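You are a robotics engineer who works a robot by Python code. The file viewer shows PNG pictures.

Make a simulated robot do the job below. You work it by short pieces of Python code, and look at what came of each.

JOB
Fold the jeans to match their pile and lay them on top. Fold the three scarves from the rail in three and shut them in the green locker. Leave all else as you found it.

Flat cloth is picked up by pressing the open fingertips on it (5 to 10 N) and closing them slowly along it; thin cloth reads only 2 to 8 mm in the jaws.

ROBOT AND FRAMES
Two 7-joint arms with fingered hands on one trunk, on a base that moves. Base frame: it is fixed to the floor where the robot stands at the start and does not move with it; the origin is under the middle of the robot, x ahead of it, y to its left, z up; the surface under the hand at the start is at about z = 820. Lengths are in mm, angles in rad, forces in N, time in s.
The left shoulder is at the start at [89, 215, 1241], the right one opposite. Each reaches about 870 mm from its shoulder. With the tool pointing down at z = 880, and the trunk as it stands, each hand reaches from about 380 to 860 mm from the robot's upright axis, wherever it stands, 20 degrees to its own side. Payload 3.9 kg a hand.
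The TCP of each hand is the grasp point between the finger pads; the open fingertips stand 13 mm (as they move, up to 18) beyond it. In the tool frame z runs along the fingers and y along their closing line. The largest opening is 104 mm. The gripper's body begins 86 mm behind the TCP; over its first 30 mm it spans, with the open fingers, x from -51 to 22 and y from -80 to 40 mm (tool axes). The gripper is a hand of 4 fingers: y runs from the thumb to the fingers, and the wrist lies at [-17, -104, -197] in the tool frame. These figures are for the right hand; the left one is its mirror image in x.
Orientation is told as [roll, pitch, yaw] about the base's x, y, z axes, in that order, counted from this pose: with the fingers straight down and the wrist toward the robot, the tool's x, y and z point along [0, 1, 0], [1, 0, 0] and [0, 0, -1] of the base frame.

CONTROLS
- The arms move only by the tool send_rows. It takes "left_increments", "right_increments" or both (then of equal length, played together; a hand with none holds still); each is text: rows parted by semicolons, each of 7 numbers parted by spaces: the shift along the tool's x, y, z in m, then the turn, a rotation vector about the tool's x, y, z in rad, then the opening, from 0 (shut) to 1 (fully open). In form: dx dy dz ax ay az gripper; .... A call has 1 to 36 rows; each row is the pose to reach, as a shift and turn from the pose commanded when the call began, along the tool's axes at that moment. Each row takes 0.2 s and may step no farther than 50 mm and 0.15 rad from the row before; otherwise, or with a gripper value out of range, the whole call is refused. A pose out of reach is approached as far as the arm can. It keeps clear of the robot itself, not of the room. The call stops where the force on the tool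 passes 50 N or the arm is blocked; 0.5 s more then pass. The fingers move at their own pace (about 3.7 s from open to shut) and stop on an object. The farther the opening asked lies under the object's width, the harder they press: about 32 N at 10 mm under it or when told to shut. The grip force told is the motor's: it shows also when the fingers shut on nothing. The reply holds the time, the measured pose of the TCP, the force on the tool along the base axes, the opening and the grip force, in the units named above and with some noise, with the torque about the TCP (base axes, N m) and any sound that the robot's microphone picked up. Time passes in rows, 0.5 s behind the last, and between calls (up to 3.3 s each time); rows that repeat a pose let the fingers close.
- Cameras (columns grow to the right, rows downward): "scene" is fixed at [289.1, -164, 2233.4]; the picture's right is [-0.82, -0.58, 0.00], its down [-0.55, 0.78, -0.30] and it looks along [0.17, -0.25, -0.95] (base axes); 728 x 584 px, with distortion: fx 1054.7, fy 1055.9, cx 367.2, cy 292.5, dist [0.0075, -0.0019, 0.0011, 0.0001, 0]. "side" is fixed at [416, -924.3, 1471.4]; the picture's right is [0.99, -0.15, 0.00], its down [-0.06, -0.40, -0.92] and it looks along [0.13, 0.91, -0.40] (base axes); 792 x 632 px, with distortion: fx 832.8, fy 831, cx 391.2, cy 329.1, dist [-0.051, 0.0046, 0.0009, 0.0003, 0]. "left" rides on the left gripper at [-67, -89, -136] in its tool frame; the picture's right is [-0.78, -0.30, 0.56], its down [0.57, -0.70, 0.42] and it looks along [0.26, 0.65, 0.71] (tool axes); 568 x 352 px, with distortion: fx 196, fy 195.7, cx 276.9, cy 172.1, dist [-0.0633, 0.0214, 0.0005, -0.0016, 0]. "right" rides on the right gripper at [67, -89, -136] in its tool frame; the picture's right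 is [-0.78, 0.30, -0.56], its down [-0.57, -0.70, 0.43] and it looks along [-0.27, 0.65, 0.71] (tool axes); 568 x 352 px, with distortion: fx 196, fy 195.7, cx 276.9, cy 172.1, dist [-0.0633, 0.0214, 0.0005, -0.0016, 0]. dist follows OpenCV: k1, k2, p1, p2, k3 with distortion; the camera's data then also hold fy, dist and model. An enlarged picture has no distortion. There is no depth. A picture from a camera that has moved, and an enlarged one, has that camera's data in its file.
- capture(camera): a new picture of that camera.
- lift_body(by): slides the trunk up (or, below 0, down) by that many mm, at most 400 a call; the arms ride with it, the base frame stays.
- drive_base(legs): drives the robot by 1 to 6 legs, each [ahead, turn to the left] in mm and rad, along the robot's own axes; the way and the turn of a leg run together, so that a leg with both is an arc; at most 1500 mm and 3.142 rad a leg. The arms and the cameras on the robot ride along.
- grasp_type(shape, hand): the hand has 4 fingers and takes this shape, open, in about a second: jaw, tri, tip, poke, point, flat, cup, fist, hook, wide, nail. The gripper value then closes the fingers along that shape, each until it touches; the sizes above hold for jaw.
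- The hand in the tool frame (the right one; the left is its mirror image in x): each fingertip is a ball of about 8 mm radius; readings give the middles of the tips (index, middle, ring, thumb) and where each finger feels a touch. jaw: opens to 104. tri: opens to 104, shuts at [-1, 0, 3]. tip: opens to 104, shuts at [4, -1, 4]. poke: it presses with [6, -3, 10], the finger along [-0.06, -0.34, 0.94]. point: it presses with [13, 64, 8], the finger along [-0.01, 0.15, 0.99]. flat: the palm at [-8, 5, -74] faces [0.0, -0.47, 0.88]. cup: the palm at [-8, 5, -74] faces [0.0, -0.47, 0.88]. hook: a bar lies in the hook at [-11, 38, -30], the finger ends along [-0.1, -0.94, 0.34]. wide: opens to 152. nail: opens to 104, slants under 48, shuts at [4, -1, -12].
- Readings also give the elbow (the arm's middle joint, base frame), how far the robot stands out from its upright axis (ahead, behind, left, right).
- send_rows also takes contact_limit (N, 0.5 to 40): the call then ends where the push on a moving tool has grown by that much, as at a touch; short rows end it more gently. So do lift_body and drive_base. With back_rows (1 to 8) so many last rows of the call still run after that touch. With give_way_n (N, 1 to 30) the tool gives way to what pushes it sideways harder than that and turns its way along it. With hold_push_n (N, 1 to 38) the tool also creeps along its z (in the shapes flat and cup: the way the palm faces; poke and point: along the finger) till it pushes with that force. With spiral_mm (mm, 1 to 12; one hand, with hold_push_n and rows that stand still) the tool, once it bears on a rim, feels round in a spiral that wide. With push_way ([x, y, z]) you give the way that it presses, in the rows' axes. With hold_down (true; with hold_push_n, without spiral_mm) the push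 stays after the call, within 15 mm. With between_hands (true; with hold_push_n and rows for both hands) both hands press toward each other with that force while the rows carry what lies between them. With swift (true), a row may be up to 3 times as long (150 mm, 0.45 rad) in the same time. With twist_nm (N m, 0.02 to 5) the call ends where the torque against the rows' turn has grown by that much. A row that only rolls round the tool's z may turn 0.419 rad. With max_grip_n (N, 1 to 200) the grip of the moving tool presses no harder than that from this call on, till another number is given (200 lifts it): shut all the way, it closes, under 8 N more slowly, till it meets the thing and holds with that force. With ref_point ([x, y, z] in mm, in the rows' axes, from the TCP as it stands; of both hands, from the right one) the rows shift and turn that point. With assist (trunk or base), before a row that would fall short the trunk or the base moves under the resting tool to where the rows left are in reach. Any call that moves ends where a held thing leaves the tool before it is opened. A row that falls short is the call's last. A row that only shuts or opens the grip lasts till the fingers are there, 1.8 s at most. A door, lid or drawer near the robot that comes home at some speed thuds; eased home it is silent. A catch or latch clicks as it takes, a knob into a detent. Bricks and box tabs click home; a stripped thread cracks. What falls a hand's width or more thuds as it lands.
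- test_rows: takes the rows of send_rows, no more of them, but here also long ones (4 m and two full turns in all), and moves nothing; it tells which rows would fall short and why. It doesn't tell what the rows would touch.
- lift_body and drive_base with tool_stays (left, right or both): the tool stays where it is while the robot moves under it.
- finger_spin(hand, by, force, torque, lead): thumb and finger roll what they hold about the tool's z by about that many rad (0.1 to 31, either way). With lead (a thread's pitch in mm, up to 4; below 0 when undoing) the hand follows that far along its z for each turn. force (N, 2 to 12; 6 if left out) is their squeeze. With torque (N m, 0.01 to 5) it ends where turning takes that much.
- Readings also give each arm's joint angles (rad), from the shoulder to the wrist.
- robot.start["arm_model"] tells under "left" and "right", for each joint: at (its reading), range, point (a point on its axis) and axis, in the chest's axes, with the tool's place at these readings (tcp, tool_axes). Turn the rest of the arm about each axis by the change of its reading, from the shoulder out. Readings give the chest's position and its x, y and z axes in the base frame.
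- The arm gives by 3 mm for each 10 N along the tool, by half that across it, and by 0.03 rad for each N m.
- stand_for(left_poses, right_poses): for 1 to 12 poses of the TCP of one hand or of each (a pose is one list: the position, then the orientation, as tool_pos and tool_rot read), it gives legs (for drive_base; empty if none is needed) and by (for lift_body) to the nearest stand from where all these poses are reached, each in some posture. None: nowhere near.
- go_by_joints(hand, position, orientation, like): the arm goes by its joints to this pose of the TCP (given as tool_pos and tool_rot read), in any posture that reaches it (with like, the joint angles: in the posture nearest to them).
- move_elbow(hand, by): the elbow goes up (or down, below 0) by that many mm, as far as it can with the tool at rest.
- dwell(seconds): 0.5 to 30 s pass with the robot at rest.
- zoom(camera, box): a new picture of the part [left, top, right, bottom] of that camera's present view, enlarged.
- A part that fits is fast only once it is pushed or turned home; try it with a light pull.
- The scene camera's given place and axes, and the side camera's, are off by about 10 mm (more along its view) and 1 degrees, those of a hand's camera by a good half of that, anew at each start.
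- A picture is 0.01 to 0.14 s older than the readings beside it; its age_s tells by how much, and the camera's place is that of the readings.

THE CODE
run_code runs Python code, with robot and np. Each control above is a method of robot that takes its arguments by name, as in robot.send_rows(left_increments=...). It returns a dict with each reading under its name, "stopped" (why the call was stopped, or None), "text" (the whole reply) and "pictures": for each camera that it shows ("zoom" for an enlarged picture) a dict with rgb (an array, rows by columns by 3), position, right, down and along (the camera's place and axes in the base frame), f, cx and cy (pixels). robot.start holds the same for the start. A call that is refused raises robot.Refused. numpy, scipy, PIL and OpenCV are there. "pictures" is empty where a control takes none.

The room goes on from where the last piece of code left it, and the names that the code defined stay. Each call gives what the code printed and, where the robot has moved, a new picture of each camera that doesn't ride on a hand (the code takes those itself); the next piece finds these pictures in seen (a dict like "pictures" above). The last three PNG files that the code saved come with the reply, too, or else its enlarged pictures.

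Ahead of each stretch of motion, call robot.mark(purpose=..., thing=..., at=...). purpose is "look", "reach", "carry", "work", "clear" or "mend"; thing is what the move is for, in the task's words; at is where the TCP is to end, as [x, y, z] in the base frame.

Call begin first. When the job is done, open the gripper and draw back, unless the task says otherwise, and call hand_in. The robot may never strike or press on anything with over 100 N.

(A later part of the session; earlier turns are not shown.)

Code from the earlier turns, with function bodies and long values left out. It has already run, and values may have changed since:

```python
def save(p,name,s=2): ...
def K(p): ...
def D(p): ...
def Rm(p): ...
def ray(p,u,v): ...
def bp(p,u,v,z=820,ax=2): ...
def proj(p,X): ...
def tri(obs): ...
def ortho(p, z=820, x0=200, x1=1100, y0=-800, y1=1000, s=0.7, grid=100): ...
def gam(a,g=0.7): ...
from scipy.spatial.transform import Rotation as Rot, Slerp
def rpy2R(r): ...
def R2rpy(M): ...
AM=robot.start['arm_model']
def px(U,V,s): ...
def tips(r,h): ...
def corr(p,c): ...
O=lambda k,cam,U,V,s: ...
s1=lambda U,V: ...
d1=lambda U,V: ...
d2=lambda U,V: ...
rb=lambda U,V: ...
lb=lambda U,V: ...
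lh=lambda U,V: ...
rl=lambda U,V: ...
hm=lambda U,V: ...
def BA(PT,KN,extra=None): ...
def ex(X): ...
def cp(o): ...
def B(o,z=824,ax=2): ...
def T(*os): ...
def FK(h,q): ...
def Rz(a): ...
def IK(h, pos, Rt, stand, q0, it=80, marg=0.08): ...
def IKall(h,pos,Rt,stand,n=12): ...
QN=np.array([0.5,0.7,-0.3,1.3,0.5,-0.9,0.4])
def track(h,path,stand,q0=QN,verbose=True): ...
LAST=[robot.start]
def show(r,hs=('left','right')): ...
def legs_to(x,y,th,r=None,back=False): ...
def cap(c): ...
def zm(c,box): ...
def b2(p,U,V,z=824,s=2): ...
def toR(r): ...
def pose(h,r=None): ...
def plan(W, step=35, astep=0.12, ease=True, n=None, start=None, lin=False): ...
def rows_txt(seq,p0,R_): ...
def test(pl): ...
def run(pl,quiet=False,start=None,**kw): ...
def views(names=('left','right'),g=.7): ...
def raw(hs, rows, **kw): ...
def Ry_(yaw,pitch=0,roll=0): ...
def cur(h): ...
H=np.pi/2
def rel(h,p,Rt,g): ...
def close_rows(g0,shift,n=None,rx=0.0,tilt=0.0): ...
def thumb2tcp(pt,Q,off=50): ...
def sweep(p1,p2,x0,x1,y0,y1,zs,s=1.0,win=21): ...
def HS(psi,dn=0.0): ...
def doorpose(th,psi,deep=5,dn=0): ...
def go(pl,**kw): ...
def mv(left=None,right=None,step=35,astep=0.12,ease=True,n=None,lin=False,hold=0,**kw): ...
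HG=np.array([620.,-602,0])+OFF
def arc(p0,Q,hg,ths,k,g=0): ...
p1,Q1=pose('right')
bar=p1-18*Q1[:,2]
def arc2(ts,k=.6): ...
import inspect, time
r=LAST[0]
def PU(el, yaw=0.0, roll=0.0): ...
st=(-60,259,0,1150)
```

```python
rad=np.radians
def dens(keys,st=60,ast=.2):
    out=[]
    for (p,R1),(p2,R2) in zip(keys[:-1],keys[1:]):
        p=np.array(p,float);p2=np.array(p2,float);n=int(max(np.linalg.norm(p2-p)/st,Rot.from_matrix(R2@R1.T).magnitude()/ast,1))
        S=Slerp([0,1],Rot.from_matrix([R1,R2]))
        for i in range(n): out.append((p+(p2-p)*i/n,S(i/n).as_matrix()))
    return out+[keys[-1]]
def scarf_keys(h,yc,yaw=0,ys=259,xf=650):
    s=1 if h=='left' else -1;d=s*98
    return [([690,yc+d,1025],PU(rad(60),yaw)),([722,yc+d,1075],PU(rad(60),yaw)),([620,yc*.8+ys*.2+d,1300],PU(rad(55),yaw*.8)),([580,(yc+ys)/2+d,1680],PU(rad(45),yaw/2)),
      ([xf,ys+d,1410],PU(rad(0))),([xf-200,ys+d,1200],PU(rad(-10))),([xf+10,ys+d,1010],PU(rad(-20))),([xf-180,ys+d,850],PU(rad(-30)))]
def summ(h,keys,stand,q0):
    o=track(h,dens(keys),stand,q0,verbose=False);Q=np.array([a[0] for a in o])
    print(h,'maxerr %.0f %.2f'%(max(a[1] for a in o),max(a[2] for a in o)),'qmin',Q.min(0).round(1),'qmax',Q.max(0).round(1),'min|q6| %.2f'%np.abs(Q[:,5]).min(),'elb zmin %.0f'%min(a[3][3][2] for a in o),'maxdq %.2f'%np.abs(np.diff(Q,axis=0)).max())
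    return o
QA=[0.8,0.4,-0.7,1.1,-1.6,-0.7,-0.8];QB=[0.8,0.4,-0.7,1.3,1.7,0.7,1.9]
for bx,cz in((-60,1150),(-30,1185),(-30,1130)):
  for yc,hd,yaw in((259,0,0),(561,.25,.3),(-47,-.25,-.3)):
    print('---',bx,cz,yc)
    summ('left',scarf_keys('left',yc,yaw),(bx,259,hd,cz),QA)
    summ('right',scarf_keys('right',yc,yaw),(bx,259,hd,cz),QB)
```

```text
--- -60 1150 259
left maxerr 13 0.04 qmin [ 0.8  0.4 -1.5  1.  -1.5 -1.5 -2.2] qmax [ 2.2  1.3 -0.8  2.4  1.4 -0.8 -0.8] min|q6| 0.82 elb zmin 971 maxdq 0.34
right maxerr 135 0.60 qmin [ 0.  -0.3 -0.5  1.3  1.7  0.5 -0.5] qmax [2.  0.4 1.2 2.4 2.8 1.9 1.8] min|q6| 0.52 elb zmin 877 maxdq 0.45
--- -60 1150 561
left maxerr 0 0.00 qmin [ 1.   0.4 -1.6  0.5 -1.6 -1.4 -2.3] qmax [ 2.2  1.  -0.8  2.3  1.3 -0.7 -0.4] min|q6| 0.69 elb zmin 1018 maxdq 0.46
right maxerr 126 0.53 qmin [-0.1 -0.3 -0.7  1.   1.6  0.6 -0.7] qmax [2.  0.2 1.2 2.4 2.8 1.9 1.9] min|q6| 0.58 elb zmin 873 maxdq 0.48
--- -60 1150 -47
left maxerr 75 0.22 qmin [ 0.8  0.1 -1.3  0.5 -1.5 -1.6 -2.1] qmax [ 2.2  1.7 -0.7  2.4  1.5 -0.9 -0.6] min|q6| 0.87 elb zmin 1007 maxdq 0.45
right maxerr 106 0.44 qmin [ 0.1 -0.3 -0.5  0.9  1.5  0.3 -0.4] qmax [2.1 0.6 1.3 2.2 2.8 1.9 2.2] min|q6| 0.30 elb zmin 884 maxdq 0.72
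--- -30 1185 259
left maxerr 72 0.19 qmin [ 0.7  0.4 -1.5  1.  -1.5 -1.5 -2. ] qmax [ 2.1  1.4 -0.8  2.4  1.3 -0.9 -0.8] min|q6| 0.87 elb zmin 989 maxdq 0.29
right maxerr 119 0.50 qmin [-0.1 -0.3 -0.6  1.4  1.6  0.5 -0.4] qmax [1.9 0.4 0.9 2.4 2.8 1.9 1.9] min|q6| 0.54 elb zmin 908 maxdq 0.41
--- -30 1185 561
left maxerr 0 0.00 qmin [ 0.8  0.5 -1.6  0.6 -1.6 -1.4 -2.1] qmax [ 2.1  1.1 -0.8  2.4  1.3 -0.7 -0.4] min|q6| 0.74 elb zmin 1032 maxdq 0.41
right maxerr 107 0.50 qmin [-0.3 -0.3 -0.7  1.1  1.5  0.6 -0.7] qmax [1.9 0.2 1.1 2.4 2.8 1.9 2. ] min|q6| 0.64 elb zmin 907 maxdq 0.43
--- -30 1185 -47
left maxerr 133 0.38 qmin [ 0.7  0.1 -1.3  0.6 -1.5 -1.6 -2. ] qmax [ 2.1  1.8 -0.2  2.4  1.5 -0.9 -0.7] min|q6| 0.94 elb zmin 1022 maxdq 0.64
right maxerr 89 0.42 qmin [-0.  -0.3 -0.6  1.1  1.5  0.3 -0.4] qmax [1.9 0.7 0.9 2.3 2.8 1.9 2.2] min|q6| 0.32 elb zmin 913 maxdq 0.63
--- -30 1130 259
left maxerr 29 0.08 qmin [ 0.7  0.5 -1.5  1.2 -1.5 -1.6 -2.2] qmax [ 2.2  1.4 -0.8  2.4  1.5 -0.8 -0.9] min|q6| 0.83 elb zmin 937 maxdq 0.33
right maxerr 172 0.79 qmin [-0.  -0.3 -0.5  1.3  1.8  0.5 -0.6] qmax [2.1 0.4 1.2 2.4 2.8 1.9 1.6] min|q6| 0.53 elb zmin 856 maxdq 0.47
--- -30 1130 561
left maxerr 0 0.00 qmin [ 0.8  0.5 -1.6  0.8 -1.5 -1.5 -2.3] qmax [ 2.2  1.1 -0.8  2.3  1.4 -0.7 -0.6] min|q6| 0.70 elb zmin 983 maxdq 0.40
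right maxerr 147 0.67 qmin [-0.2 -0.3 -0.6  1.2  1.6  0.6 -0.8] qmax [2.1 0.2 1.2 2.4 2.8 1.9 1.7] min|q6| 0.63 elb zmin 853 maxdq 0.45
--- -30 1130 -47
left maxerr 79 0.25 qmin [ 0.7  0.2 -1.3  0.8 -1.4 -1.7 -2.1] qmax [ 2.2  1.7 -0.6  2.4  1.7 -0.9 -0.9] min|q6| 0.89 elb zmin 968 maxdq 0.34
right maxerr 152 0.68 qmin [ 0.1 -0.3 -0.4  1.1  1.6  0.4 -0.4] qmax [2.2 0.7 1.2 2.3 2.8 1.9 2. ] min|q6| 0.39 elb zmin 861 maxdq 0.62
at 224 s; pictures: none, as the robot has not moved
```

```python
p0,Q0=pose('right');st0=(-183.1,-105.7,-0.413,1185.4)
W1=p0+Q0@np.array([0,14,-6.]);W2=W1+Q0@np.array([0,0,-45.])
keysR=[(p0,Q0),(W1,Q0),(W2,HS(1.1,.25)),([215,-770,1120],HS(.85,.25)),([150,-690,1140],HS(.65,.3)),([190,-520,1170],HS(.5,.4))]
o=track('right',dens(keysR,40),st0,cur('right'))
qe=o[-1][0]
def toW(p,Rt,st): return Rz(st[2])@np.array([p[0],p[1],0])+[st[0],st[1],p[2]],Rz(st[2])@Rt
st1=(-70,259,0,1185.4)
q1,e,er,pts=IK('right',[600,161,1040],PU(rad(45)),st1,QA);print(q1.round(2),e,er,pts[3])
for f in np.linspace(0,1,11):
    x,Rr,pts,axs=FK('right',qe+(q1-qe)*f);o_=np.array([st1[0],st1[1],st1[3]]);print(round(f,1),(x+o_).round(0),'elb',(pts[3]+o_).round(0),'wr',(pts[5]+o_).round(0))
```

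```text
right [ 310. -706. 1115.] err 0 0.00 [ 1.21  1.14 -1.65  0.63  0.33  1.31  2.71] elb [ -89. -614. 1181.] wr [ 154. -863. 1146.]
   right [ 322. -716. 1117.] err 0 0.00 [ 1.29  0.96 -2.05  0.36  0.68  1.46  2.7 ] elb [ -47. -594. 1169.] wr [ 165. -872. 1148.]
   right [ 309. -758. 1128.] err 0 0.00 [ 1.24  1.17 -1.72  0.61  0.42  1.21  2.74] elb [ -97. -617. 1189.] wr [ 128. -884. 1160.]
   right [ 262. -764. 1124.] err 0 0.00 [ 1.11  1.49 -1.55  1.09  0.39  0.95  2.66] elb [-186. -632. 1216.] wr [  66. -866. 1156.]
   right [ 215. -770. 1120.] err 0 0.00 [ 0.91  1.71 -1.39  1.38  0.5   0.79  2.55] elb [-248. -624. 1237.] wr [   8. -847. 1152.]
   right [ 182. -730. 1130.] err 0 0.00 [ 0.66  1.98 -1.18  1.8   0.78  0.58  2.32] elb [-301. -595. 1286.] wr [ -30. -786. 1167.]
   right [ 150. -690. 1140.] err 0 0.00 [ 0.65  2.24 -1.18  2.15  1.19  0.48  1.98] elb [-331. -552. 1339.] wr [ -67. -723. 1182.]
   right [ 160. -648. 1148.] err 0 0.00 [ 0.83  2.3  -1.21  2.34  1.52  0.29  1.68] elb [-348. -538. 1341.] wr [ -57. -672. 1195.]
   right [ 170. -605. 1155.] err 14 0.03 [ 0.62  2.4  -0.83  2.43  2.2   0.26  1.23] elb [-337. -515. 1376.] wr [ -47. -629. 1211.]
   right [ 180. -562. 1162.] err 43 0.09 [ 0.42  2.49 -0.5   2.43  2.62  0.33  1.06] elb [-312. -498. 1405.] wr [ -26. -594. 1228.]
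   right [ 190 -520 1170] err 68 0.20 [ 0.33  2.49 -0.27  2.43  2.78  0.41  1.01] elb [-298. -497. 1412.] wr [   1. -558. 1242.]
[ 0.41  0.45 -0.76  1.56 -1.19 -0.8  -1.4 ] 0.03886156068879751 8.113977710025338e-05 [141.983 -60.161 948.094]
0.0 [ 479.   18. 1223.] elb [ -18. -146. 1412.] wr [ 280.  -81. 1242.]
0.1 [ 492.   25. 1211.] elb [  -2. -188. 1372.] wr [ 314. -105. 1242.]
0.2 [ 510.   16. 1183.] elb [  16. -220. 1324.] wr [ 343. -124. 1233.]
0.3 [ 535.   -4. 1144.] elb [  36. -240. 1271.] wr [ 369. -135. 1215.]
0.4 [ 564.  -27. 1100.] elb [  57. -248. 1215.] wr [ 390. -136. 1187.]
0.5 [ 594.  -45. 1059.] elb [  77. -244. 1159.] wr [ 407. -122. 1152.]
0.6 [ 620.  -50. 1027.] elb [  96. -228. 1105.] wr [ 418.  -92. 1113.]
0.7 [ 637.  -34. 1007.] elb [ 113. -200. 1054.] wr [ 424.  -45. 1072.]
0.8 [ 643.    6. 1003.] elb [ 127. -161. 1010.] wr [ 422.   18. 1033.]
0.9 [ 632.   72. 1014.] elb [ 137. -114.  974.] wr [ 410.   93. 1000.]
1.0 [ 600.  161. 1040.] elb [142. -60. 948.] wr [387. 178. 975.]
at 224 s; pictures: none, as the robot has not moved
```

```python
def bw(p,Rt): return toW(p,Rt,st0)
pL,QL=pose('left');pe,Qe=bw([630,150,1100],PU(rad(35)))
# roll path for the left hand (supination)
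QLm=Rz(-.413)@PU(rad(-15),0,-H)
print('left mid axes',QLm.round(2).tolist())
QLm2=Rz(-.413)@PU(rad(-15),0,H);print(QLm2.round(2).tolist())
Qm=QLm if QLm[2,0]<0 else QLm2
S1=Slerp([0,1],Rot.from_matrix([QL,Qm]));S2=Slerp([0,1],Rot.from_matrix([Qm,Qe]))
Lk=[(pL+(pe-pL)*.2+[20,0,20],S1(.55).as_matrix(),.6),(pL+(pe-pL)*.45+[30,0,30],Qm,.6),(pL+(pe-pL)*.75+[20,0,20],S2(.5).as_matrix(),.6),(pe,Qe,.6)]
Rk=[(W1,Q0,.36),(W2,HS(1.12,.25),.36),([215,-770,1122],HS(.85,.25),.36),([130,-662,1140],HS(.6,.3),.6)]
pl=plan({'left':Lk,'right':Rk},35,.13)
print(len(pl['left']))
for i,(p,R_,g) in enumerate(pl['right'][:16]): print(i,(Q0.T@(p-p0)).round(0),g)
o=track('left',[(p,R_) for p,R_,g in pl['left'][::3]]+[pl['left'][-1][:2]],st0,cur('left'))
test(pl)
```

```text
left mid axes [[-0.0, -0.62, 0.78], [-0.0, -0.78, -0.62], [1.0, -0.0, -0.0]]
[[-0.0, 0.15, 0.99], [-0.0, 0.99, -0.15], [-1.0, -0.0, -0.0]]
31
0 [0. 1. 0.] 0.36
1 [0. 4. 1.] 0.36
2 [0. 6. 1.] 0.36
3 [0. 8. 0.] 0.36
4 [ 0. 10. -0.] 0.36
5 [ 0. 11. -1.] 0.36
6 [ 0. 12. -2.] 0.36
7 [ 0. 13. -4.] 0.36
8 [ 0. 14. -6.] 0.36
9 [-0. 14. -8.] 0.36
10 [  0.  15. -14.] 0.36
11 [  0.  16. -21.] 0.36
12 [  1.  17. -29.] 0.36
13 [  1.  17. -37.] 0.36
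14 [  1.  16. -44.] 0.36
15 [  0.  15. -49.] 0.36
   left [ 463.   28. 1041.] err 0 0.00 [ 0.12  0.57  0.24  2.28  0.45 -1.51  0.36] elb [ 94. 192. 952.] wr [ 319.   91. 1200.]
   left [ 470.   13. 1052.] err 0 0.00 [-0.    0.54  0.18  2.34  0.24 -1.25  0.74] elb [ 58. 199. 940.] wr [ 293.   82. 1170.]
   left [ 476.   -5. 1063.] err 0 0.00 [-0.04  0.39  0.06  2.32 -0.14 -1.07  1.12] elb [ 30. 165. 917.] wr [ 273.   51. 1137.]
   left [ 481.  -25. 1074.] err 0 0.00 [-0.03  0.2  -0.05  2.23 -0.61 -0.94  1.58] elb [ 10. 114. 901.] wr [ 262.   -0. 1107.]
   left [ 486.  -51. 1086.] err 0 0.00 [ 0.03  0.09 -0.15  2.06 -1.05 -0.99  2.14] elb [ 16.  75. 898.] wr [ 263.  -68. 1088.]
   left [ 488.  -79. 1096.] err 0 0.00 [ 0.19  0.07 -0.24  1.86 -1.29 -1.25  2.63] elb [ 51.  45. 906.] wr [ 276. -146. 1080.]
   left [ 486. -111. 1101.] err 0 0.00 [ 0.22 -0.02 -0.26  1.88 -1.18 -1.23  2.82] elb [ 46.  17. 909.] wr [ 268. -159. 1102.]
   left [ 479. -145. 1104.] err 1 0.04 [ 0.19 -0.15 -0.25  1.94 -1.05 -1.1   2.92] elb [ 22. -12. 911.] wr [ 256. -158. 1114.]
   left [ 471. -176. 1105.] err 3 0.13 [ 0.12 -0.32 -0.22  1.98 -0.92 -0.88  2.92] elb [-15. -44. 918.] wr [ 250. -151. 1109.]
   left [ 462. -204. 1103.] err 16 0.29 [ 0.05 -0.32 -0.21  2.01 -0.7  -0.66  2.92] elb [-32. -35. 915.] wr [ 255. -129. 1080.]
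   left [ 454. -221. 1100.] err 25 0.30 [-0.01 -0.32 -0.21  2.04 -0.45 -0.54  2.92] elb [-43. -29. 913.] wr [ 257. -119. 1057.]
   left [ 454. -221. 1100.] err 25 0.30 [-0.01 -0.32 -0.21  2.04 -0.45 -0.54  2.92] elb [-43. -29. 913.] wr [ 257. -119. 1057.]
TEST 31 left hand would fall short: row 23, 24, 25, 26, 27, 28, 29, 30, 31 (row 23: the arm would meet the robot's body; short by 5.0 mm and 0.052 rad; another posture of the arm reaches the last pose; with assist the robot looks for a place from which the rows are in reach)
left fingertips at the last pose, as now bent (base frame): [[481.0, -222.0, 1071.0], [473.0, -242.0, 1071.0], [461.0, -260.0, 1069.0], [435.0, -213.0, 1135.0]]
right fingertips at the last pose, as now bent (base frame): [[134.0, -661.0, 1146.0], [131.0, -667.0, 1129.0], [120.0, -668.0, 1114.0], [127.0, -663.0, 1138.0]]
at 224 s; pictures: scene, side
```

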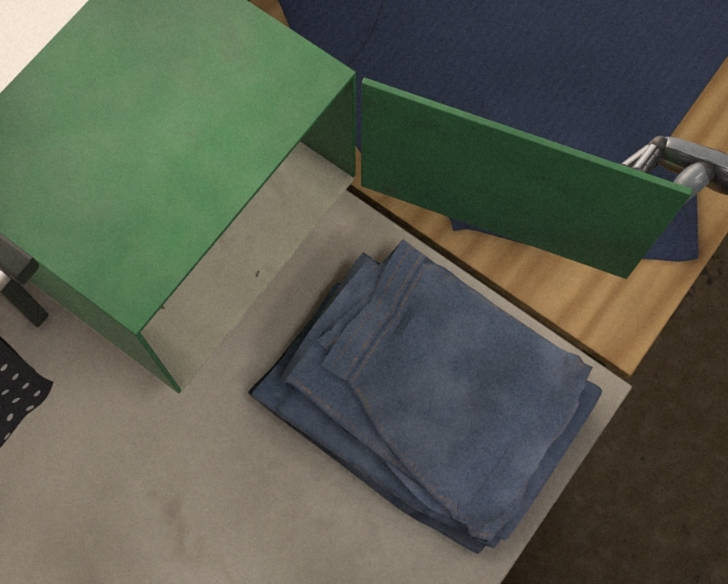

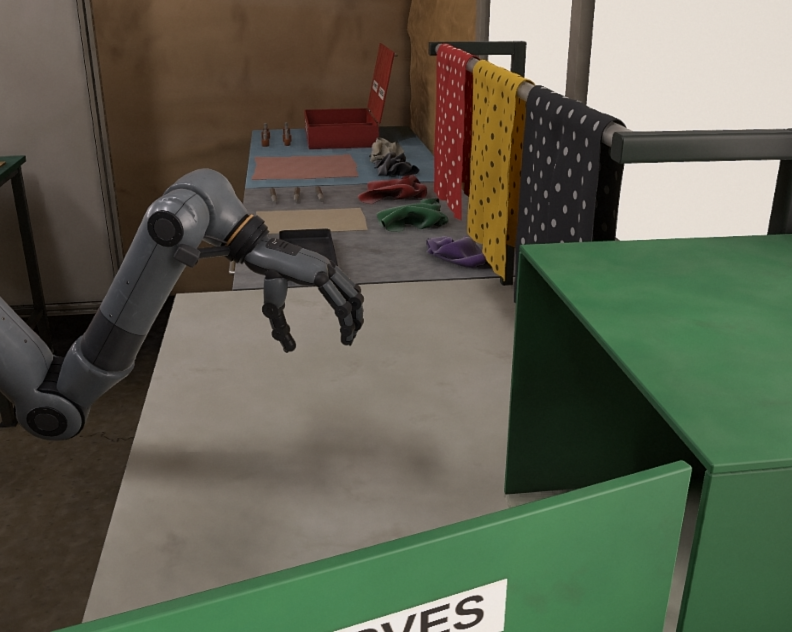

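```python
Qm=Rz(-.413-.2)@Rot.from_euler('y',.35).as_matrix()@Rot.from_euler('x',-H).as_matrix()@PU(0)
print(Qm.round(2).tolist())
S1=Slerp([0,1],Rot.from_matrix([QL,Qm]));S2=Slerp([0,1],Rot.from_matrix([Qm,Qe]))
Lk=[(pL+(pe-pL)*.2+[10,0,20],S1(.55).as_matrix(),.6),(pL+(pe-pL)*.45+[15,0,35],Qm,.6),(pL+(pe-pL)*.75+[10,0,25],S2(.5).as_matrix(),.6),(pe,Qe,.6)]
pl=plan({'left':Lk,'right':Rk},35,.13)
print(len(pl['left']))
for i,(p,R_,g) in enumerate(pl['right'][:14]): print(i,(Q0.T@(p-p0)).round(0),g)
o=track('left',[(p,R_) for p,R_,g in pl['left'][::3]]+[pl['left'][-1][:2]],st0,cur('left'))
t=test(pl)
```

```text
[[0.28, -0.58, 0.77], [-0.2, -0.82, -0.54], [0.94, -0.0, -0.34]]
31
0 [0. 1. 0.] 0.36
1 [0. 4. 1.] 0.36
2 [0. 6. 1.] 0.36
3 [0. 8. 0.] 0.36
4 [ 0. 10. -0.] 0.36
5 [ 0. 11. -1.] 0.36
6 [ 0. 12. -3.] 0.36
7 [ 0. 13. -4.] 0.36
8 [ 0. 14. -6.] 0.36
9 [ 0. 15. -9.] 0.36
10 [  0.  15. -15.] 0.36
11 [  0.  16. -23.] 0.36
12 [  1.  17. -31.] 0.36
13 [  1.  17. -39.] 0.36
   left [ 462.   28. 1041.] err 0 0.00 [ 0.11  0.61  0.24  2.28  0.5  -1.5   0.27] elb [ 96. 202. 958.] wr [ 321.   92. 1202.]
   left [ 466.   13. 1052.] err 0 0.00 [-0.05  0.8   0.23  2.33  0.65 -1.15  0.07] elb [ 71. 258. 987.] wr [ 311.   99. 1188.]
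   left [ 468.   -6. 1063.] err 0 0.00 [-0.14  0.91  0.25  2.33  0.83 -0.87 -0.27] elb [  58.  287. 1012.] wr [ 314.  109. 1176.]
   left [ 471.  -27. 1076.] err 0 0.00 [-0.18  1.03  0.28  2.3   1.16 -0.68 -0.76] elb [  61.  307. 1043.] wr [ 328.  117. 1170.]
   left [ 472.  -54. 1091.] err 0 0.00 [-0.08  1.04  0.3   2.22  1.55 -0.74 -1.36] elb [  82.  300. 1046.] wr [ 354.  116. 1175.]
   left [ 473.  -83. 1102.] err 0 0.00 [ 0.11  0.92  0.29  2.11  1.71 -1.03 -1.83] elb [ 116.  263. 1022.] wr [ 387.  106. 1185.]
   left [ 471. -115. 1107.] err 0 0.00 [ 0.11  1.11  0.06  2.28  1.29 -0.79 -1.72] elb [ 123.  286. 1063.] wr [ 345.   46. 1196.]
   left [ 467. -148. 1110.] err 0 0.00 [ 0.25  1.26 -0.32  2.34  0.62 -0.7  -1.4 ] elb [ 148.  286. 1100.] wr [ 304.  -17. 1186.]
   left [ 463. -177. 1109.] err 0 0.00 [ 0.46  1.2  -0.67  2.3   0.08 -0.87 -1.32] elb [ 178.  256. 1094.] wr [ 271.  -73. 1156.]
   left [ 458. -204. 1105.] err 0 0.00 [ 0.58  1.06 -0.91  2.18 -0.32 -1.04 -1.41] elb [ 198.  218. 1072.] wr [ 251. -122. 1110.]
   left [ 454. -221. 1100.] err 0 0.00 [ 0.6   0.96 -1.    2.05 -0.56 -1.11 -1.51] elb [ 202.  194. 1051.] wr [ 245. -148. 1073.]
   left [ 454. -221. 1100.] err 0 0.00 [ 0.58  0.94 -0.98  2.05 -0.57 -1.1  -1.53] elb [ 199.  193. 1045.] wr [ 245. -148. 1073.]
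TEST 31 left hand would fall short: row 30, 31 (row 30: the arm would meet the robot's body; short by 0.0 mm and 0.314 rad; another posture of the arm reaches the last pose; with assist the robot looks for a place from which the rows are in reach)
left fingertips at the last pose, as now bent (base frame): [[481.0, -222.0, 1071.0], [473.0, -242.0, 1071.0], [461.0, -260.0, 1069.0], [435.0, -213.0, 1135.0]]
right fingertips at the last pose, as now bent (base frame): [[134.0, -661.0, 1146.0], [131.0, -667.0, 1129.0], [120.0, -668.0, 1114.0], [127.0, -663.0, 1138.0]]
at 224 s; pictures: scene, side
```

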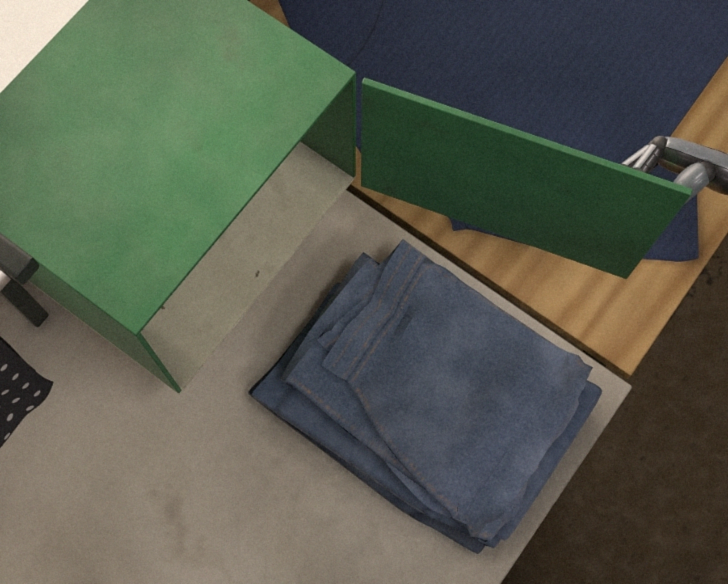

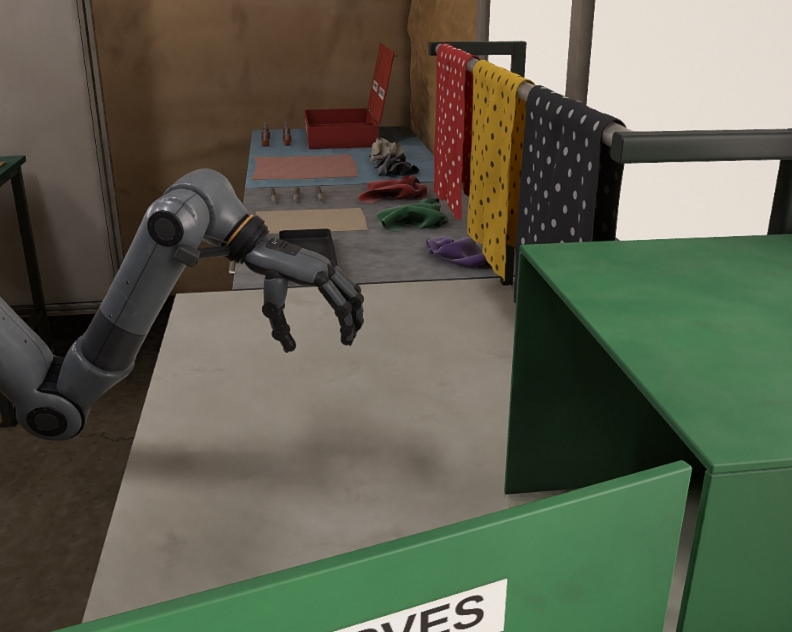

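```python
def PDn(b,yaw=0.0,roll=0.0):
    # palm down, tool z elevated by b (rad); yaw about the vertical
    z=np.array([np.cos(b),0,np.sin(b)]);y=np.array([-np.sin(b),0,np.cos(b)]);x=np.cross(y,z)
    return Rz(yaw)@Rot.from_euler('x',roll).as_matrix()@np.array([x,y,z]).T
print(np.allclose(PDn(-H),Ry_(0)))
def xfer(p,Rt,stv,stn):
    # pose seen from virtual stand stv -> same relative pose at the present stand stn
    Rr=Rz(stn[2]-stv[2]);return Rr@(np.array(p,float)-[stv[0],stv[1],stv[3]])+[stn[0],stn[1],stn[3]],Rr@Rt
def vtest(h,keys,stv,stn):
    pl={h:[(*xfer(p,R_,stv,stn),.5) for p,R_ in keys]}
    t=robot.test_rows(**{h+'_increments':rows_txt(pl[h],*pose(h))});return t['text'].split('\n')[0]
def keysPD(h,yc,yaw=0,ys=259,xf=650,b0=20,inw=0.15):
    s=1 if h=='left' else -1;d=s*98;i=-s*inw
    return [([600,(yc+ys)/2+d,1090],PDn(rad(-20),yaw+i)),([680,yc+d,1077],PDn(rad(b0),yaw+i)),([735,yc+d,1077],PDn(rad(b0),yaw+i)),([640,yc*.8+ys*.2+d,1300],PDn(rad(15),yaw*.8+i)),([580,(yc+ys)/2+d,1680],PDn(rad(10),yaw/2+i)),
      ([xf,ys+d,1410],PDn(rad(-20),i)),([xf-200,ys+d,1200],PDn(rad(-45),i)),([xf+10,ys+d,1010],PDn(rad(-45),i)),([xf-180,ys+d,850],PDn(rad(-55),i))]
for bx,cz in((-60,1150),(-30,1130),(-30,1185)):
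  for yc,hd,yaw in((259,0,0),(561,.28,.35),(-47,-.28,-.35)):
    k=keysPD('left',yc,yaw);print('---',bx,cz,yc,vtest('left',k,(bx,259,hd,cz),st0)[:230])
    summ('left',k,(bx,259,hd,cz),QN)
```

```text
True
--- -60 1150 259 left hand would fall short: row 3 (row 3: joint 7 at its end (1 is at the shoulder); short by 8.0 mm and 0.0 rad; another posture of the arm reaches the last pose; with assist the robot looks for a place from which the rows are in
left maxerr 37 0.09 qmin [-0.1 -0.3 -0.7  0.8 -0.9 -1.7 -1.1] qmax [1.6 0.7 0.2 2.4 1.1 1.1 1.1] min|q6| 0.02 elb zmin 878 maxdq 0.65
--- -60 1150 561 left hand would fall short: row 2, 3, 4 (row 2: joint 7 at its end (1 is at the shoulder); short by 21.0 mm and 0.087 rad; another posture of the arm reaches the last pose; with assist the robot looks for a place from which the ro
left maxerr 228 0.31 qmin [ 0.3  0.  -1.4  0.1 -1.7 -1.4  1. ] qmax [ 1.7  0.9 -0.3  2.4  0.2 -0.3  2.9] min|q6| 0.31 elb zmin 893 maxdq 0.97
--- -60 1150 -47 left hand would fall short: row 3, 4, 7, 8, 9 (row 3: joint 7 at its end (1 is at the shoulder); short by 48.0 mm and 0.0 rad; another posture of the arm reaches the last pose; with assist the robot looks for a place from which th
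left maxerr 890 2.12 qmin [-0.5 -0.3 -1.1  0.1 -0.6 -0.3 -0.4] qmax [2.9 0.3 1.2 2.4 2.8 1.7 2.9] min|q6| 0.02 elb zmin 860 maxdq 3.14
--- -30 1130 259 every row is in reach
left maxerr 71 0.19 qmin [-0.1 -0.3 -0.7  1.1 -0.8 -1.8 -1.1] qmax [1.7 1.  0.1 2.4 1.1 0.9 1.1] min|q6| 0.08 elb zmin 860 maxdq 0.68
--- -30 1130 561 left hand would fall short: row 2, 3, 4 (row 2: joint 7 at its end (1 is at the shoulder); short by 4.0 mm and 0.017 rad; another posture of the arm reaches the last pose; with assist the robot looks for a place from which the row
left maxerr 108 0.18 qmin [ 0.2  0.2 -1.4  0.1 -1.7 -1.5  1. ] qmax [ 1.7  0.9 -0.3  2.4  0.3 -0.4  2.9] min|q6| 0.36 elb zmin 872 maxdq 0.95
--- -30 1130 -47 left hand would fall short: row 3, 7, 8, 9 (row 3: joint 7 at its end (1 is at the shoulder); short by 8.0 mm and 0.0 rad; another posture of the arm reaches the last pose; with assist the robot looks for a place from which the ro
left maxerr 268 0.83 qmin [-0.2 -0.3 -0.6  0.7 -0.7 -0.4 -2.9] qmax [1.7 1.4 0.5 2.4 2.8 1.9 0.8] min|q6| 0.11 elb zmin 854 maxdq 0.81
--- -30 1185 259 left hand would fall short: row 7 (row 7: the arm would meet the robot's body; short by 30.0 mm and 0.052 rad; another posture of the arm reaches the last pose; with assist the robot looks for a place from which the rows are in re
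left maxerr 73 0.19 qmin [-0.2 -0.3 -0.7  0.9 -1.  -1.6 -1.2] qmax [1.5 0.7 0.1 2.4 1.1 1.1 1.2] min|q6| 0.08 elb zmin 899 maxdq 0.74
--- -30 1185 561 left hand would fall short: row 2, 3, 4 (row 2: joint 7 at its end (1 is at the shoulder); short by 17.0 mm and 0.07 rad; another posture of the arm reaches the last pose; with assist the robot looks for a place from which the row
left maxerr 182 0.23 qmin [ 0.1  0.  -1.4  0.1 -1.7 -1.5  0.8] qmax [ 1.6  0.9 -0.3  2.4  0.  -0.3  2.9] min|q6| 0.35 elb zmin 912 maxdq 0.93
--- -30 1185 -47 left hand would fall short: row 3, 7, 8, 9 (row 3: joint 7 at its end (1 is at the shoulder); short by 36.0 mm and 0.0 rad; another posture of the arm reaches the last pose; with assist the robot looks for a place from which the r
left maxerr 936 2.88 qmin [-0.7 -0.3 -2.4  0.1 -0.7 -0.2 -0.4] qmax [2.9 0.3 1.  2.4 2.8 1.9 2.9] min|q6| 0.00 elb zmin 894 maxdq 3.19
at 224 s; pictures: scene, side
```

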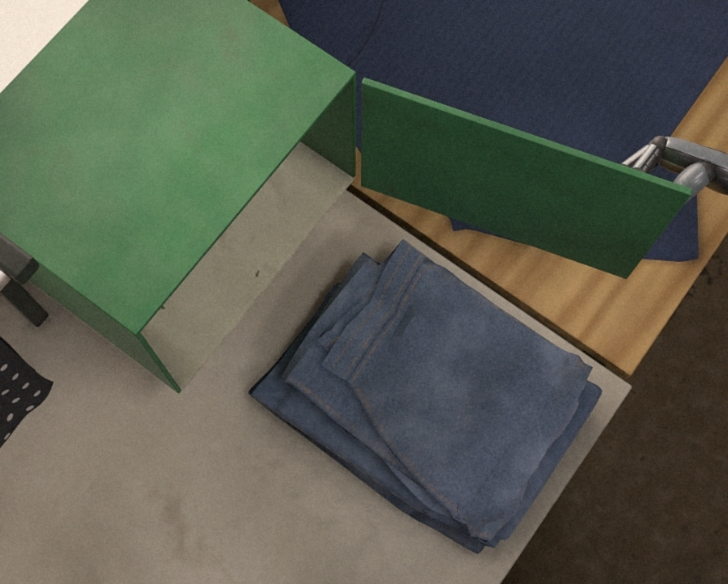

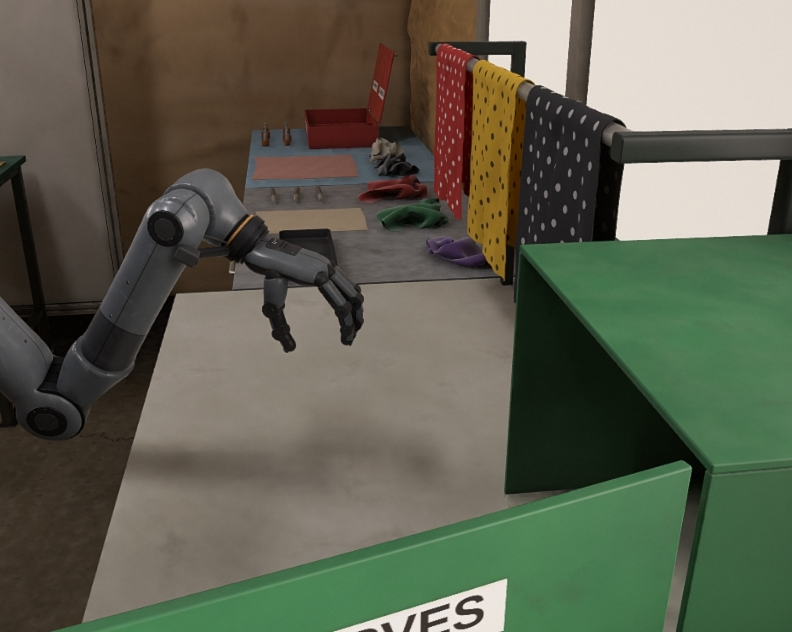

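```python
def keysPU(h,yc,yaw=0,ys=259,xf=660,inw=0.0,el=60,ef=-30,pre=True):
    s=1 if h=='left' else -1;d=s*98;i=-s*inw
    k=[([690,yc+d,1025],PU(rad(el),yaw+i)),([722,yc+d,1075],PU(rad(el),yaw+i)),([640,yc*.8+ys*.2+d,1300],PU(rad(45),yaw*.8+i)),([590,(yc+ys)/2+d,1660],PU(rad(35),yaw/2+i)),
      ([xf,ys+d,1410],PU(rad(0),i)),([xf-200,ys+d,1200],PU(rad(ef+5),i)),([xf+10,ys+d,1010],PU(rad(ef+5),i)),([xf-180,ys+d,850],PU(rad(ef),i))]
    return k
def preroll(h,x=620):
    s=1 if h=='left' else -1
    return [([x-40,259+s*260,1140],Rz(-s*.2)@Rot.from_euler('y',.35).as_matrix()@Rot.from_euler('x',-s*H).as_matrix()@PU(0)),([x,259+s*130,1100],PU(rad(30)))]
for bx,cz in((-70,1150),(-50,1185),(-70,1185)):
 for inw in(0,-.2,.2):
  for yc,hd,yaw in((259,0,0),(561,.25,.3),(-47,-.25,-.3)):
    stv=(bx,259,hd,cz)
    pr=[xfer(p,R_,(bx,259,0,cz),stv) for p,R_ in preroll('left')]
    k=pr+keysPU('left',yc,yaw,inw=inw);print('---',bx,cz,inw,yc,vtest('left',k,stv,st0)[22:150])
```

```text
--- -70 1150 0 259 hort: row 2, 3, 4, 5, 6, 7, 8, 9, 10 (row 2: the arm would meet the robot's body; short by 12.0 mm and 0.401 rad; another postur
--- -70 1150 0 561 hort: row 2, 3, 4, 5, 6, 7, 8, 9, 10 (row 2: the arm would meet the robot's body; short by 12.0 mm and 0.401 rad; another postur
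--- -70 1150 0 -47 hort: row 2, 3, 4, 5, 6, 7, 8, 9, 10 (row 2: the arm would meet the robot's body; short by 12.0 mm and 0.401 rad; another postur
--- -70 1150 -0.2 259 hort: row 2, 3 (row 2: the arm would meet the robot's body; short by 12.0 mm and 0.401 rad; another posture of the arm reaches t
--- -70 1150 -0.2 561 hort: row 2, 3, 4, 6 (row 2: the arm would meet the robot's body; short by 12.0 mm and 0.401 rad; another posture of the arm rea
--- -70 1150 -0.2 -47 hort: row 2, 3, 4, 5, 6 (row 2: the arm would meet the robot's body; short by 12.0 mm and 0.401 rad; another posture of the arm 
--- -70 1150 0.2 259 hort: row 2, 3, 4, 5, 6, 7, 8, 9, 10 (row 2: the arm would meet the robot's body; short by 12.0 mm and 0.401 rad; another postur
--- -70 1150 0.2 561 hort: row 2, 3, 4, 5, 6, 7, 8, 9, 10 (row 2: the arm would meet the robot's body; short by 12.0 mm and 0.401 rad; another postur
--- -70 1150 0.2 -47 hort: row 2, 3, 4, 5, 6, 7, 8, 9, 10 (row 2: the arm would meet the robot's body; short by 12.0 mm and 0.401 rad; another postur
--- -50 1185 0 259 hort: row 2, 3, 4, 5, 6, 7, 8, 9, 10 (row 2: the arm would meet the robot's body; short by 12.0 mm and 0.419 rad; another postur
--- -50 1185 0 561 hort: row 2, 3, 4, 5, 6, 7, 8, 9, 10 (row 2: the arm would meet the robot's body; short by 12.0 mm and 0.419 rad; another postur
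--- -50 1185 0 -47 hort: row 2, 3, 4, 5, 6, 7 (row 2: the arm would meet the robot's body; short by 12.0 mm and 0.419 rad; another posture of the a
--- -50 1185 -0.2 259 hort: row 2, 3 (row 2: the arm would meet the robot's body; short by 12.0 mm and 0.419 rad; another posture of the arm reaches t
--- -50 1185 -0.2 561 hort: row 2, 3, 6, 7 (row 2: the arm would meet the robot's body; short by 12.0 mm and 0.419 rad; another posture of the arm rea
--- -50 1185 -0.2 -47 hort: row 2, 3, 4, 5, 6 (row 2: the arm would meet the robot's body; short by 12.0 mm and 0.419 rad; another posture of the arm 
--- -50 1185 0.2 259 hort: row 2, 3, 4, 5, 6, 7, 8, 9, 10 (row 2: the arm would meet the robot's body; short by 12.0 mm and 0.419 rad; another postur
--- -50 1185 0.2 561 hort: row 2, 3, 4, 5, 6, 7, 8, 9, 10 (row 2: the arm would meet the robot's body; short by 12.0 mm and 0.419 rad; another postur
--- -50 1185 0.2 -47 hort: row 2, 3, 4, 5, 6, 7, 8, 9, 10 (row 2: the arm would meet the robot's body; short by 12.0 mm and 0.419 rad; another postur
--- -70 1185 0 259 hort: row 2, 3, 4, 5, 6, 7, 8, 9, 10 (row 2: the arm would meet the robot's body; short by 13.0 mm and 0.419 rad; another postur
--- -70 1185 0 561 hort: row 2, 3, 4, 5, 6, 7, 8, 9, 10 (row 2: the arm would meet the robot's body; short by 13.0 mm and 0.419 rad; another postur
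--- -70 1185 0 -47 hort: row 2, 3, 4, 5, 6, 7, 8 (row 2: the arm would meet the robot's body; short by 13.0 mm and 0.419 rad; another posture of th
--- -70 1185 -0.2 259 hort: row 2, 3 (row 2: the arm would meet the robot's body; short by 13.0 mm and 0.419 rad; another posture of the arm reaches t
--- -70 1185 -0.2 561 hort: row 2, 3, 4, 5, 6 (row 2: the arm would meet the robot's body; short by 13.0 mm and 0.419 rad; another posture of the arm 
--- -70 1185 -0.2 -47 hort: row 2, 3, 4, 5, 6 (row 2: the arm would meet the robot's body; short by 13.0 mm and 0.419 rad; another posture of the arm 
--- -70 1185 0.2 259 hort: row 2, 3, 4, 5, 6, 7, 8, 9, 10 (row 2: the arm would meet the robot's body; short by 13.0 mm and 0.419 rad; another postur
--- -70 1185 0.2 561 hort: row 2, 3, 4, 5, 6, 7, 8, 9, 10 (row 2: the arm would meet the robot's body; short by 13.0 mm and 0.419 rad; another postur
--- -70 1185 0.2 -47 hort: row 2, 3, 4, 5, 6, 7, 8, 9, 10 (row 2: the arm would meet the robot's body; short by 13.0 mm and 0.419 rad; another postur
at 224 s; pictures: scene, side
```

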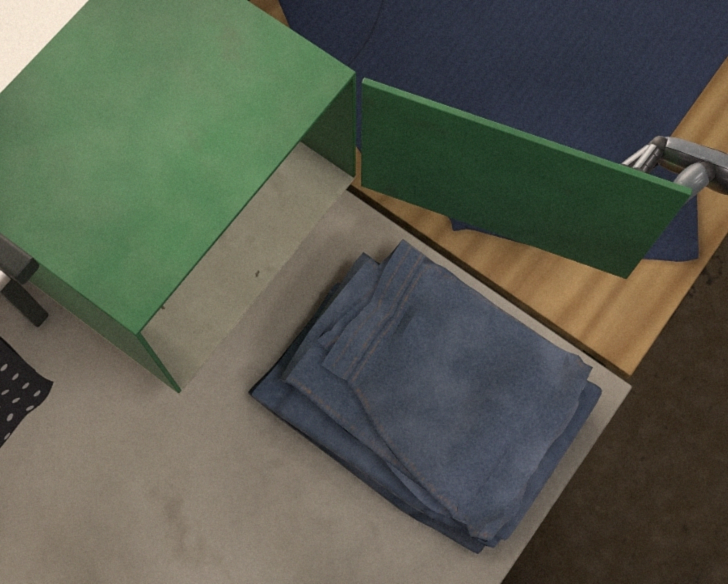

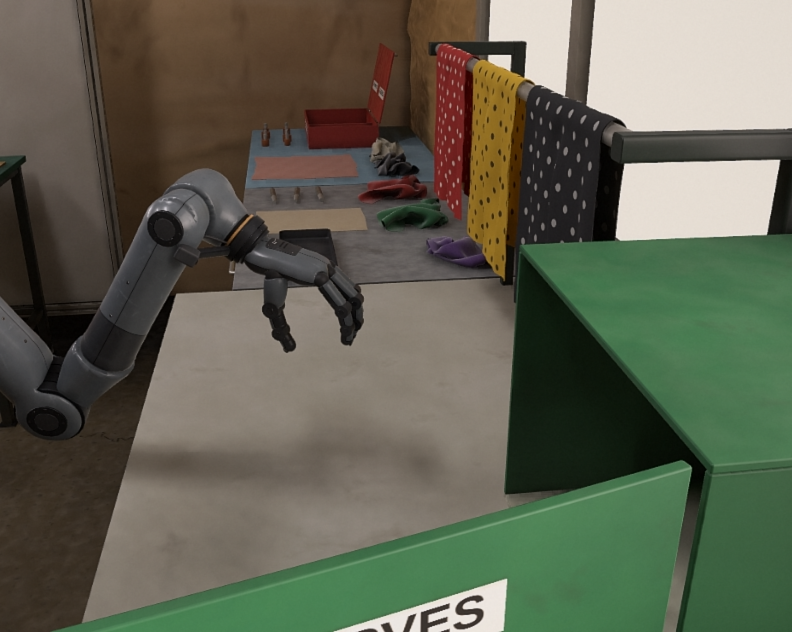

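```python
stv=(-60,259,0,1170)
def vt(keys,stv=stv,h='left'):
    pl=[(*xfer(p,R_,stv,st0),.5) for p,R_ in keys]
    return robot.test_rows(**{h+'_increments':rows_txt(pl,*pose(h))})
t=vt(preroll('left'));print([k for k in t if k not in LAST[0]],t['text'])
def TD(yaw,dn): return Rz(yaw)@Rot.from_euler('y',dn).as_matrix()@Rot.from_euler('x',-H).as_matrix()@PU(0)
for yw in(-.2,.2,.6):
  for dn in(0,.5,.9):
    for el,y2 in((30,0),(0,0),(30,.3),(0,.3)):
        k=[([600,259+200,1120],TD(yw,dn)),([640,259+110,1100],PU(rad(el),y2))]+keysPU('left',259,0,inw=-y2*.5)
        print(yw,dn,el,y2,vt(k)['text'].split('\n')[0][22:130])
```

```text
['left hand would fall short', 'left fingertips at the last pose, as now bent (base frame)'] left hand would fall short: row 2 (row 2: the arm would meet the robot's body; short by 12.0 mm and 0.419 rad; another posture of the arm reaches the last pose; with assist the robot looks for a place from which the rows are in reach)
left fingertips at the last pose, as now bent (base frame): [[516.0, -260.0, 1085.0], [508.0, -279.0, 1085.0], [496.0, -298.0, 1083.0], [475.0, -253.0, 1153.0]]
-0.2 0 30 0 hort: row 2, 3, 4, 5, 6, 7, 8, 9, 10 (row 2: the arm would meet the robot's body; short by 10.0 mm and 0.506
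-0.2 0 0 0 hort: row 2, 3, 4, 5, 6, 7, 8, 9, 10 (row 2: the arm would meet the robot's body; short by 8.0 mm and 0.419 
-0.2 0 30 0.3 
-0.2 0 0 0.3 
-0.2 0.5 30 0 hort: row 2, 3, 4, 5, 6, 7, 8, 9, 10 (row 2: the arm would meet the robot's body; short by 10.0 mm and 0.471
-0.2 0.5 0 0 hort: row 2, 3, 4, 5, 6, 7, 8, 9, 10 (row 2: the arm would meet the robot's body; short by 8.0 mm and 0.384 
-0.2 0.5 30 0.3 
-0.2 0.5 0 0.3 
-0.2 0.9 30 0 hort: row 2, 3, 4, 5, 6, 7, 8, 9, 10 (row 2: the arm would meet the robot's body; short by 10.0 mm and 0.471
-0.2 0.9 0 0 hort: row 2, 3, 4, 5, 6, 7, 8, 9, 10 (row 2: the arm would meet the robot's body; short by 8.0 mm and 0.384 
-0.2 0.9 30 0.3 
-0.2 0.9 0 0.3 
0.2 0 30 0 hort: row 2, 3, 4, 5, 6, 7, 8, 9, 10 (row 2: the arm would meet the robot's body; short by 10.0 mm and 0.471
0.2 0 0 0 hort: row 2, 3, 4, 5, 6, 7, 8, 9, 10 (row 2: the arm would meet the robot's body; short by 8.0 mm and 0.384 
0.2 0 30 0.3 
0.2 0 0 0.3 
0.2 0.5 30 0 hort: row 2, 3, 4, 5, 6, 7, 8, 9, 10 (row 2: the arm would meet the robot's body; short by 10.0 mm and 0.436
0.2 0.5 0 0 hort: row 2, 3, 4, 5, 6, 7, 8, 9, 10 (row 2: the arm would meet the robot's body; short by 8.0 mm and 0.384 
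0.2 0.5 30 0.3 
0.2 0.5 0 0.3 
0.2 0.9 30 0 hort: row 2, 3, 4, 5, 6, 7, 8, 9, 10 (row 2: the arm would meet the robot's body; short by 10.0 mm and 0.436
0.2 0.9 0 0 hort: row 2, 3, 4, 5, 6, 7, 8, 9, 10 (row 2: the arm would meet the robot's body; short by 8.0 mm and 0.367 
0.2 0.9 30 0.3 
0.2 0.9 0 0.3 
0.6 0 30 0 hort: row 2, 3, 4, 5, 6, 7, 8, 9, 10 (row 2: the arm would meet the robot's body; short by 9.0 mm and 0.436 
0.6 0 0 0 hort: row 2, 3, 4, 5, 6, 7, 8, 9, 10 (row 2: the arm would meet the robot's body; short by 8.0 mm and 0.384 
0.6 0 30 0.3 
0.6 0 0 0.3 
0.6 0.5 30 0 hort: row 2, 3, 4, 5, 6, 7, 8, 9, 10 (row 2: the arm would meet the robot's body; short by 9.0 mm and 0.419 
0.6 0.5 0 0 hort: row 2, 3, 4, 5, 6, 7, 8, 9, 10 (row 2: the arm would meet the robot's body; short by 8.0 mm and 0.367 
0.6 0.5 30 0.3 
0.6 0.5 0 0.3 
0.6 0.9 30 0 hort: row 2, 3, 4, 5, 6, 7, 8, 9, 10 (row 2: the arm would meet the robot's body; short by 10.0 mm and 0.401
0.6 0.9 0 0 hort: row 2, 3, 4, 5, 6, 7, 8, 9, 10 (row 2: the arm would meet the robot's body; short by 8.0 mm and 0.349 
0.6 0.9 30 0.3 
0.6 0.9 0 0.3
at 224 s; pictures: scene, side
```

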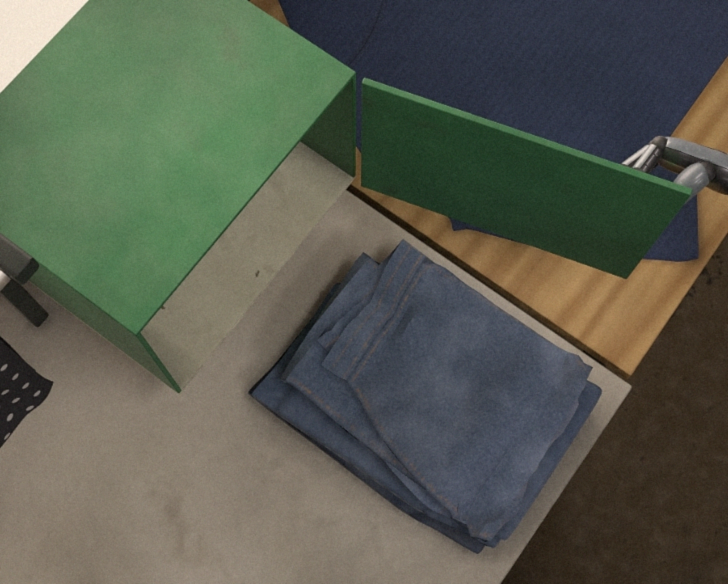

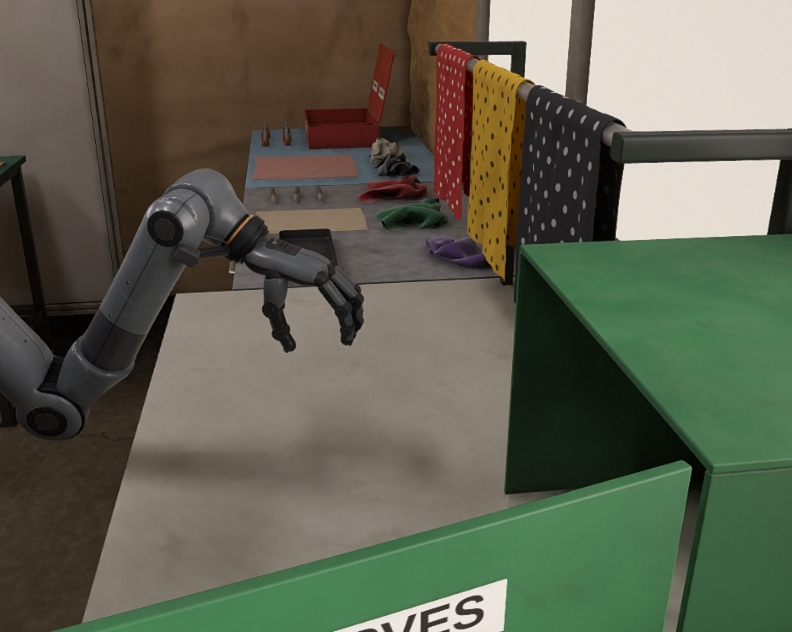

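```python
for y2 in(.3,.6):
 for inw in(0,.1):
  for bx,cz in((-60,1170),(-40,1185)):
   for yc,hd,yaw in((259,0,0),(561,.25,.3),(-47,-.25,-.3)):
    stv=(bx,259,hd,cz)
    pr=[xfer(p,R_,(bx,259,0,cz),stv) for p,R_ in [([600,259+200,1120],TD(.2,.5)),([640,259+110,1100],PU(rad(30),y2))]]
    print(y2,inw,bx,cz,yc,vt(pr+keysPU('left',yc,yaw,inw=inw),stv)['text'].split('\n')[0][22:150])
```

```text
0.3 0 -60 1170 259 hort: row 4, 5, 6, 7, 8, 9, 10 (row 4: the arm would meet the robot's body; short by 51.0 mm and 0.035 rad; another posture of t
0.3 0 -60 1170 561 hort: row 5, 6, 7, 8, 9, 10 (row 5: joint 5 at its end (1 is at the shoulder); short by 71.0 mm and 0.105 rad; another posture o
0.3 0 -60 1170 -47 hort: row 7, 8, 9, 10 (row 7: joint 7 at its end (1 is at the shoulder); short by 176.0 mm and 3.578 rad; another posture of the
0.3 0 -40 1185 259 hort: row 3, 4, 5, 6, 7, 8, 9, 10 (row 3: the arm would meet the robot's body; short by 6.0 mm and 0.384 rad; another posture of
0.3 0 -40 1185 561 hort: row 5, 6, 7, 8, 9, 10 (row 5: joint 5 at its end (1 is at the shoulder); short by 68.0 mm and 0.105 rad; another posture o
0.3 0 -40 1185 -47 hort: row 7, 8, 9, 10 (row 7: the arm would meet the robot's body; short by 250.0 mm and 5.079 rad; another posture of the arm r
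0.3 0.1 -60 1170 259 hort: row 3, 5, 6, 7, 8, 9, 10 (row 3: the arm would meet the robot's body; short by 2.0 mm and 0.122 rad; another posture of th
0.3 0.1 -60 1170 561 hort: row 5, 6, 7, 8, 9, 10 (row 5: joint 5 at its end (1 is at the shoulder); short by 82.0 mm and 0.122 rad; another posture o
0.3 0.1 -60 1170 -47 hort: row 3, 4, 5, 6, 7, 8 (row 3: the arm would meet the robot's body; short by 2.0 mm and 0.07 rad; another posture of the arm
0.3 0.1 -40 1185 259 hort: row 5, 6, 7, 8, 9, 10 (row 5: joint 5 at its end (1 is at the shoulder); short by 69.0 mm and 0.105 rad; another posture o
0.3 0.1 -40 1185 561 hort: row 5, 6, 7, 8, 9, 10 (row 5: joint 5 at its end (1 is at the shoulder); short by 73.0 mm and 0.122 rad; another posture o
0.3 0.1 -40 1185 -47 hort: row 3, 4, 5, 6, 7, 8 (row 3: the arm would meet the robot's body; short by 12.0 mm and 0.419 rad; another posture of the a
0.6 0 -60 1170 259 hort: row 3, 4, 5, 6, 7, 8, 9, 10 (row 3: the arm would meet the robot's body; short by 5.0 mm and 0.297 rad; another posture of
0.6 0 -60 1170 561 hort: row 5, 6, 7, 8, 9, 10 (row 5: joint 5 at its end (1 is at the shoulder); short by 63.0 mm and 0.122 rad; another posture o
0.6 0 -60 1170 -47 hort: row 7, 8, 9, 10 (row 7: joint 7 at its end (1 is at the shoulder); short by 176.0 mm and 3.578 rad; another posture of the
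0.6 0 -40 1185 259 hort: row 3, 4, 5, 6, 7, 8, 9, 10 (row 3: the arm would meet the robot's body; short by 1.0 mm and 0.087 rad; another posture of
0.6 0 -40 1185 561 hort: row 5, 6, 7, 8, 9, 10 (row 5: joint 5 at its end (1 is at the shoulder); short by 63.0 mm and 0.105 rad; another posture o
0.6 0 -40 1185 -47 hort: row 7, 8, 9, 10 (row 7: the arm would meet the robot's body; short by 250.0 mm and 5.079 rad; another posture of the arm r
0.6 0.1 -60 1170 259 hort: row 3, 5, 6, 7, 8, 9, 10 (row 3: the arm would meet the robot's body; short by 2.0 mm and 0.122 rad; another posture of th
0.6 0.1 -60 1170 561 hort: row 5, 6, 7, 8, 9, 10 (row 5: joint 5 at its end (1 is at the shoulder); short by 76.0 mm and 0.122 rad; another posture o
0.6 0.1 -60 1170 -47 hort: row 3, 4, 5, 6, 7, 8 (row 3: the arm would meet the robot's body; short by 6.0 mm and 0.209 rad; another posture of the ar
0.6 0.1 -40 1185 259 hort: row 5, 6, 7, 8, 9, 10 (row 5: joint 5 at its end (1 is at the shoulder); short by 69.0 mm and 0.105 rad; another posture o
0.6 0.1 -40 1185 561 hort: row 5, 6, 7, 8, 9, 10 (row 5: joint 5 at its end (1 is at the shoulder); short by 73.0 mm and 0.122 rad; another posture o
0.6 0.1 -40 1185 -47 hort: row 3, 4, 5, 6, 7, 8 (row 3: the arm would meet the robot's body; short by 12.0 mm and 0.419 rad; another posture of the a
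at 224 s; pictures: scene, side
```

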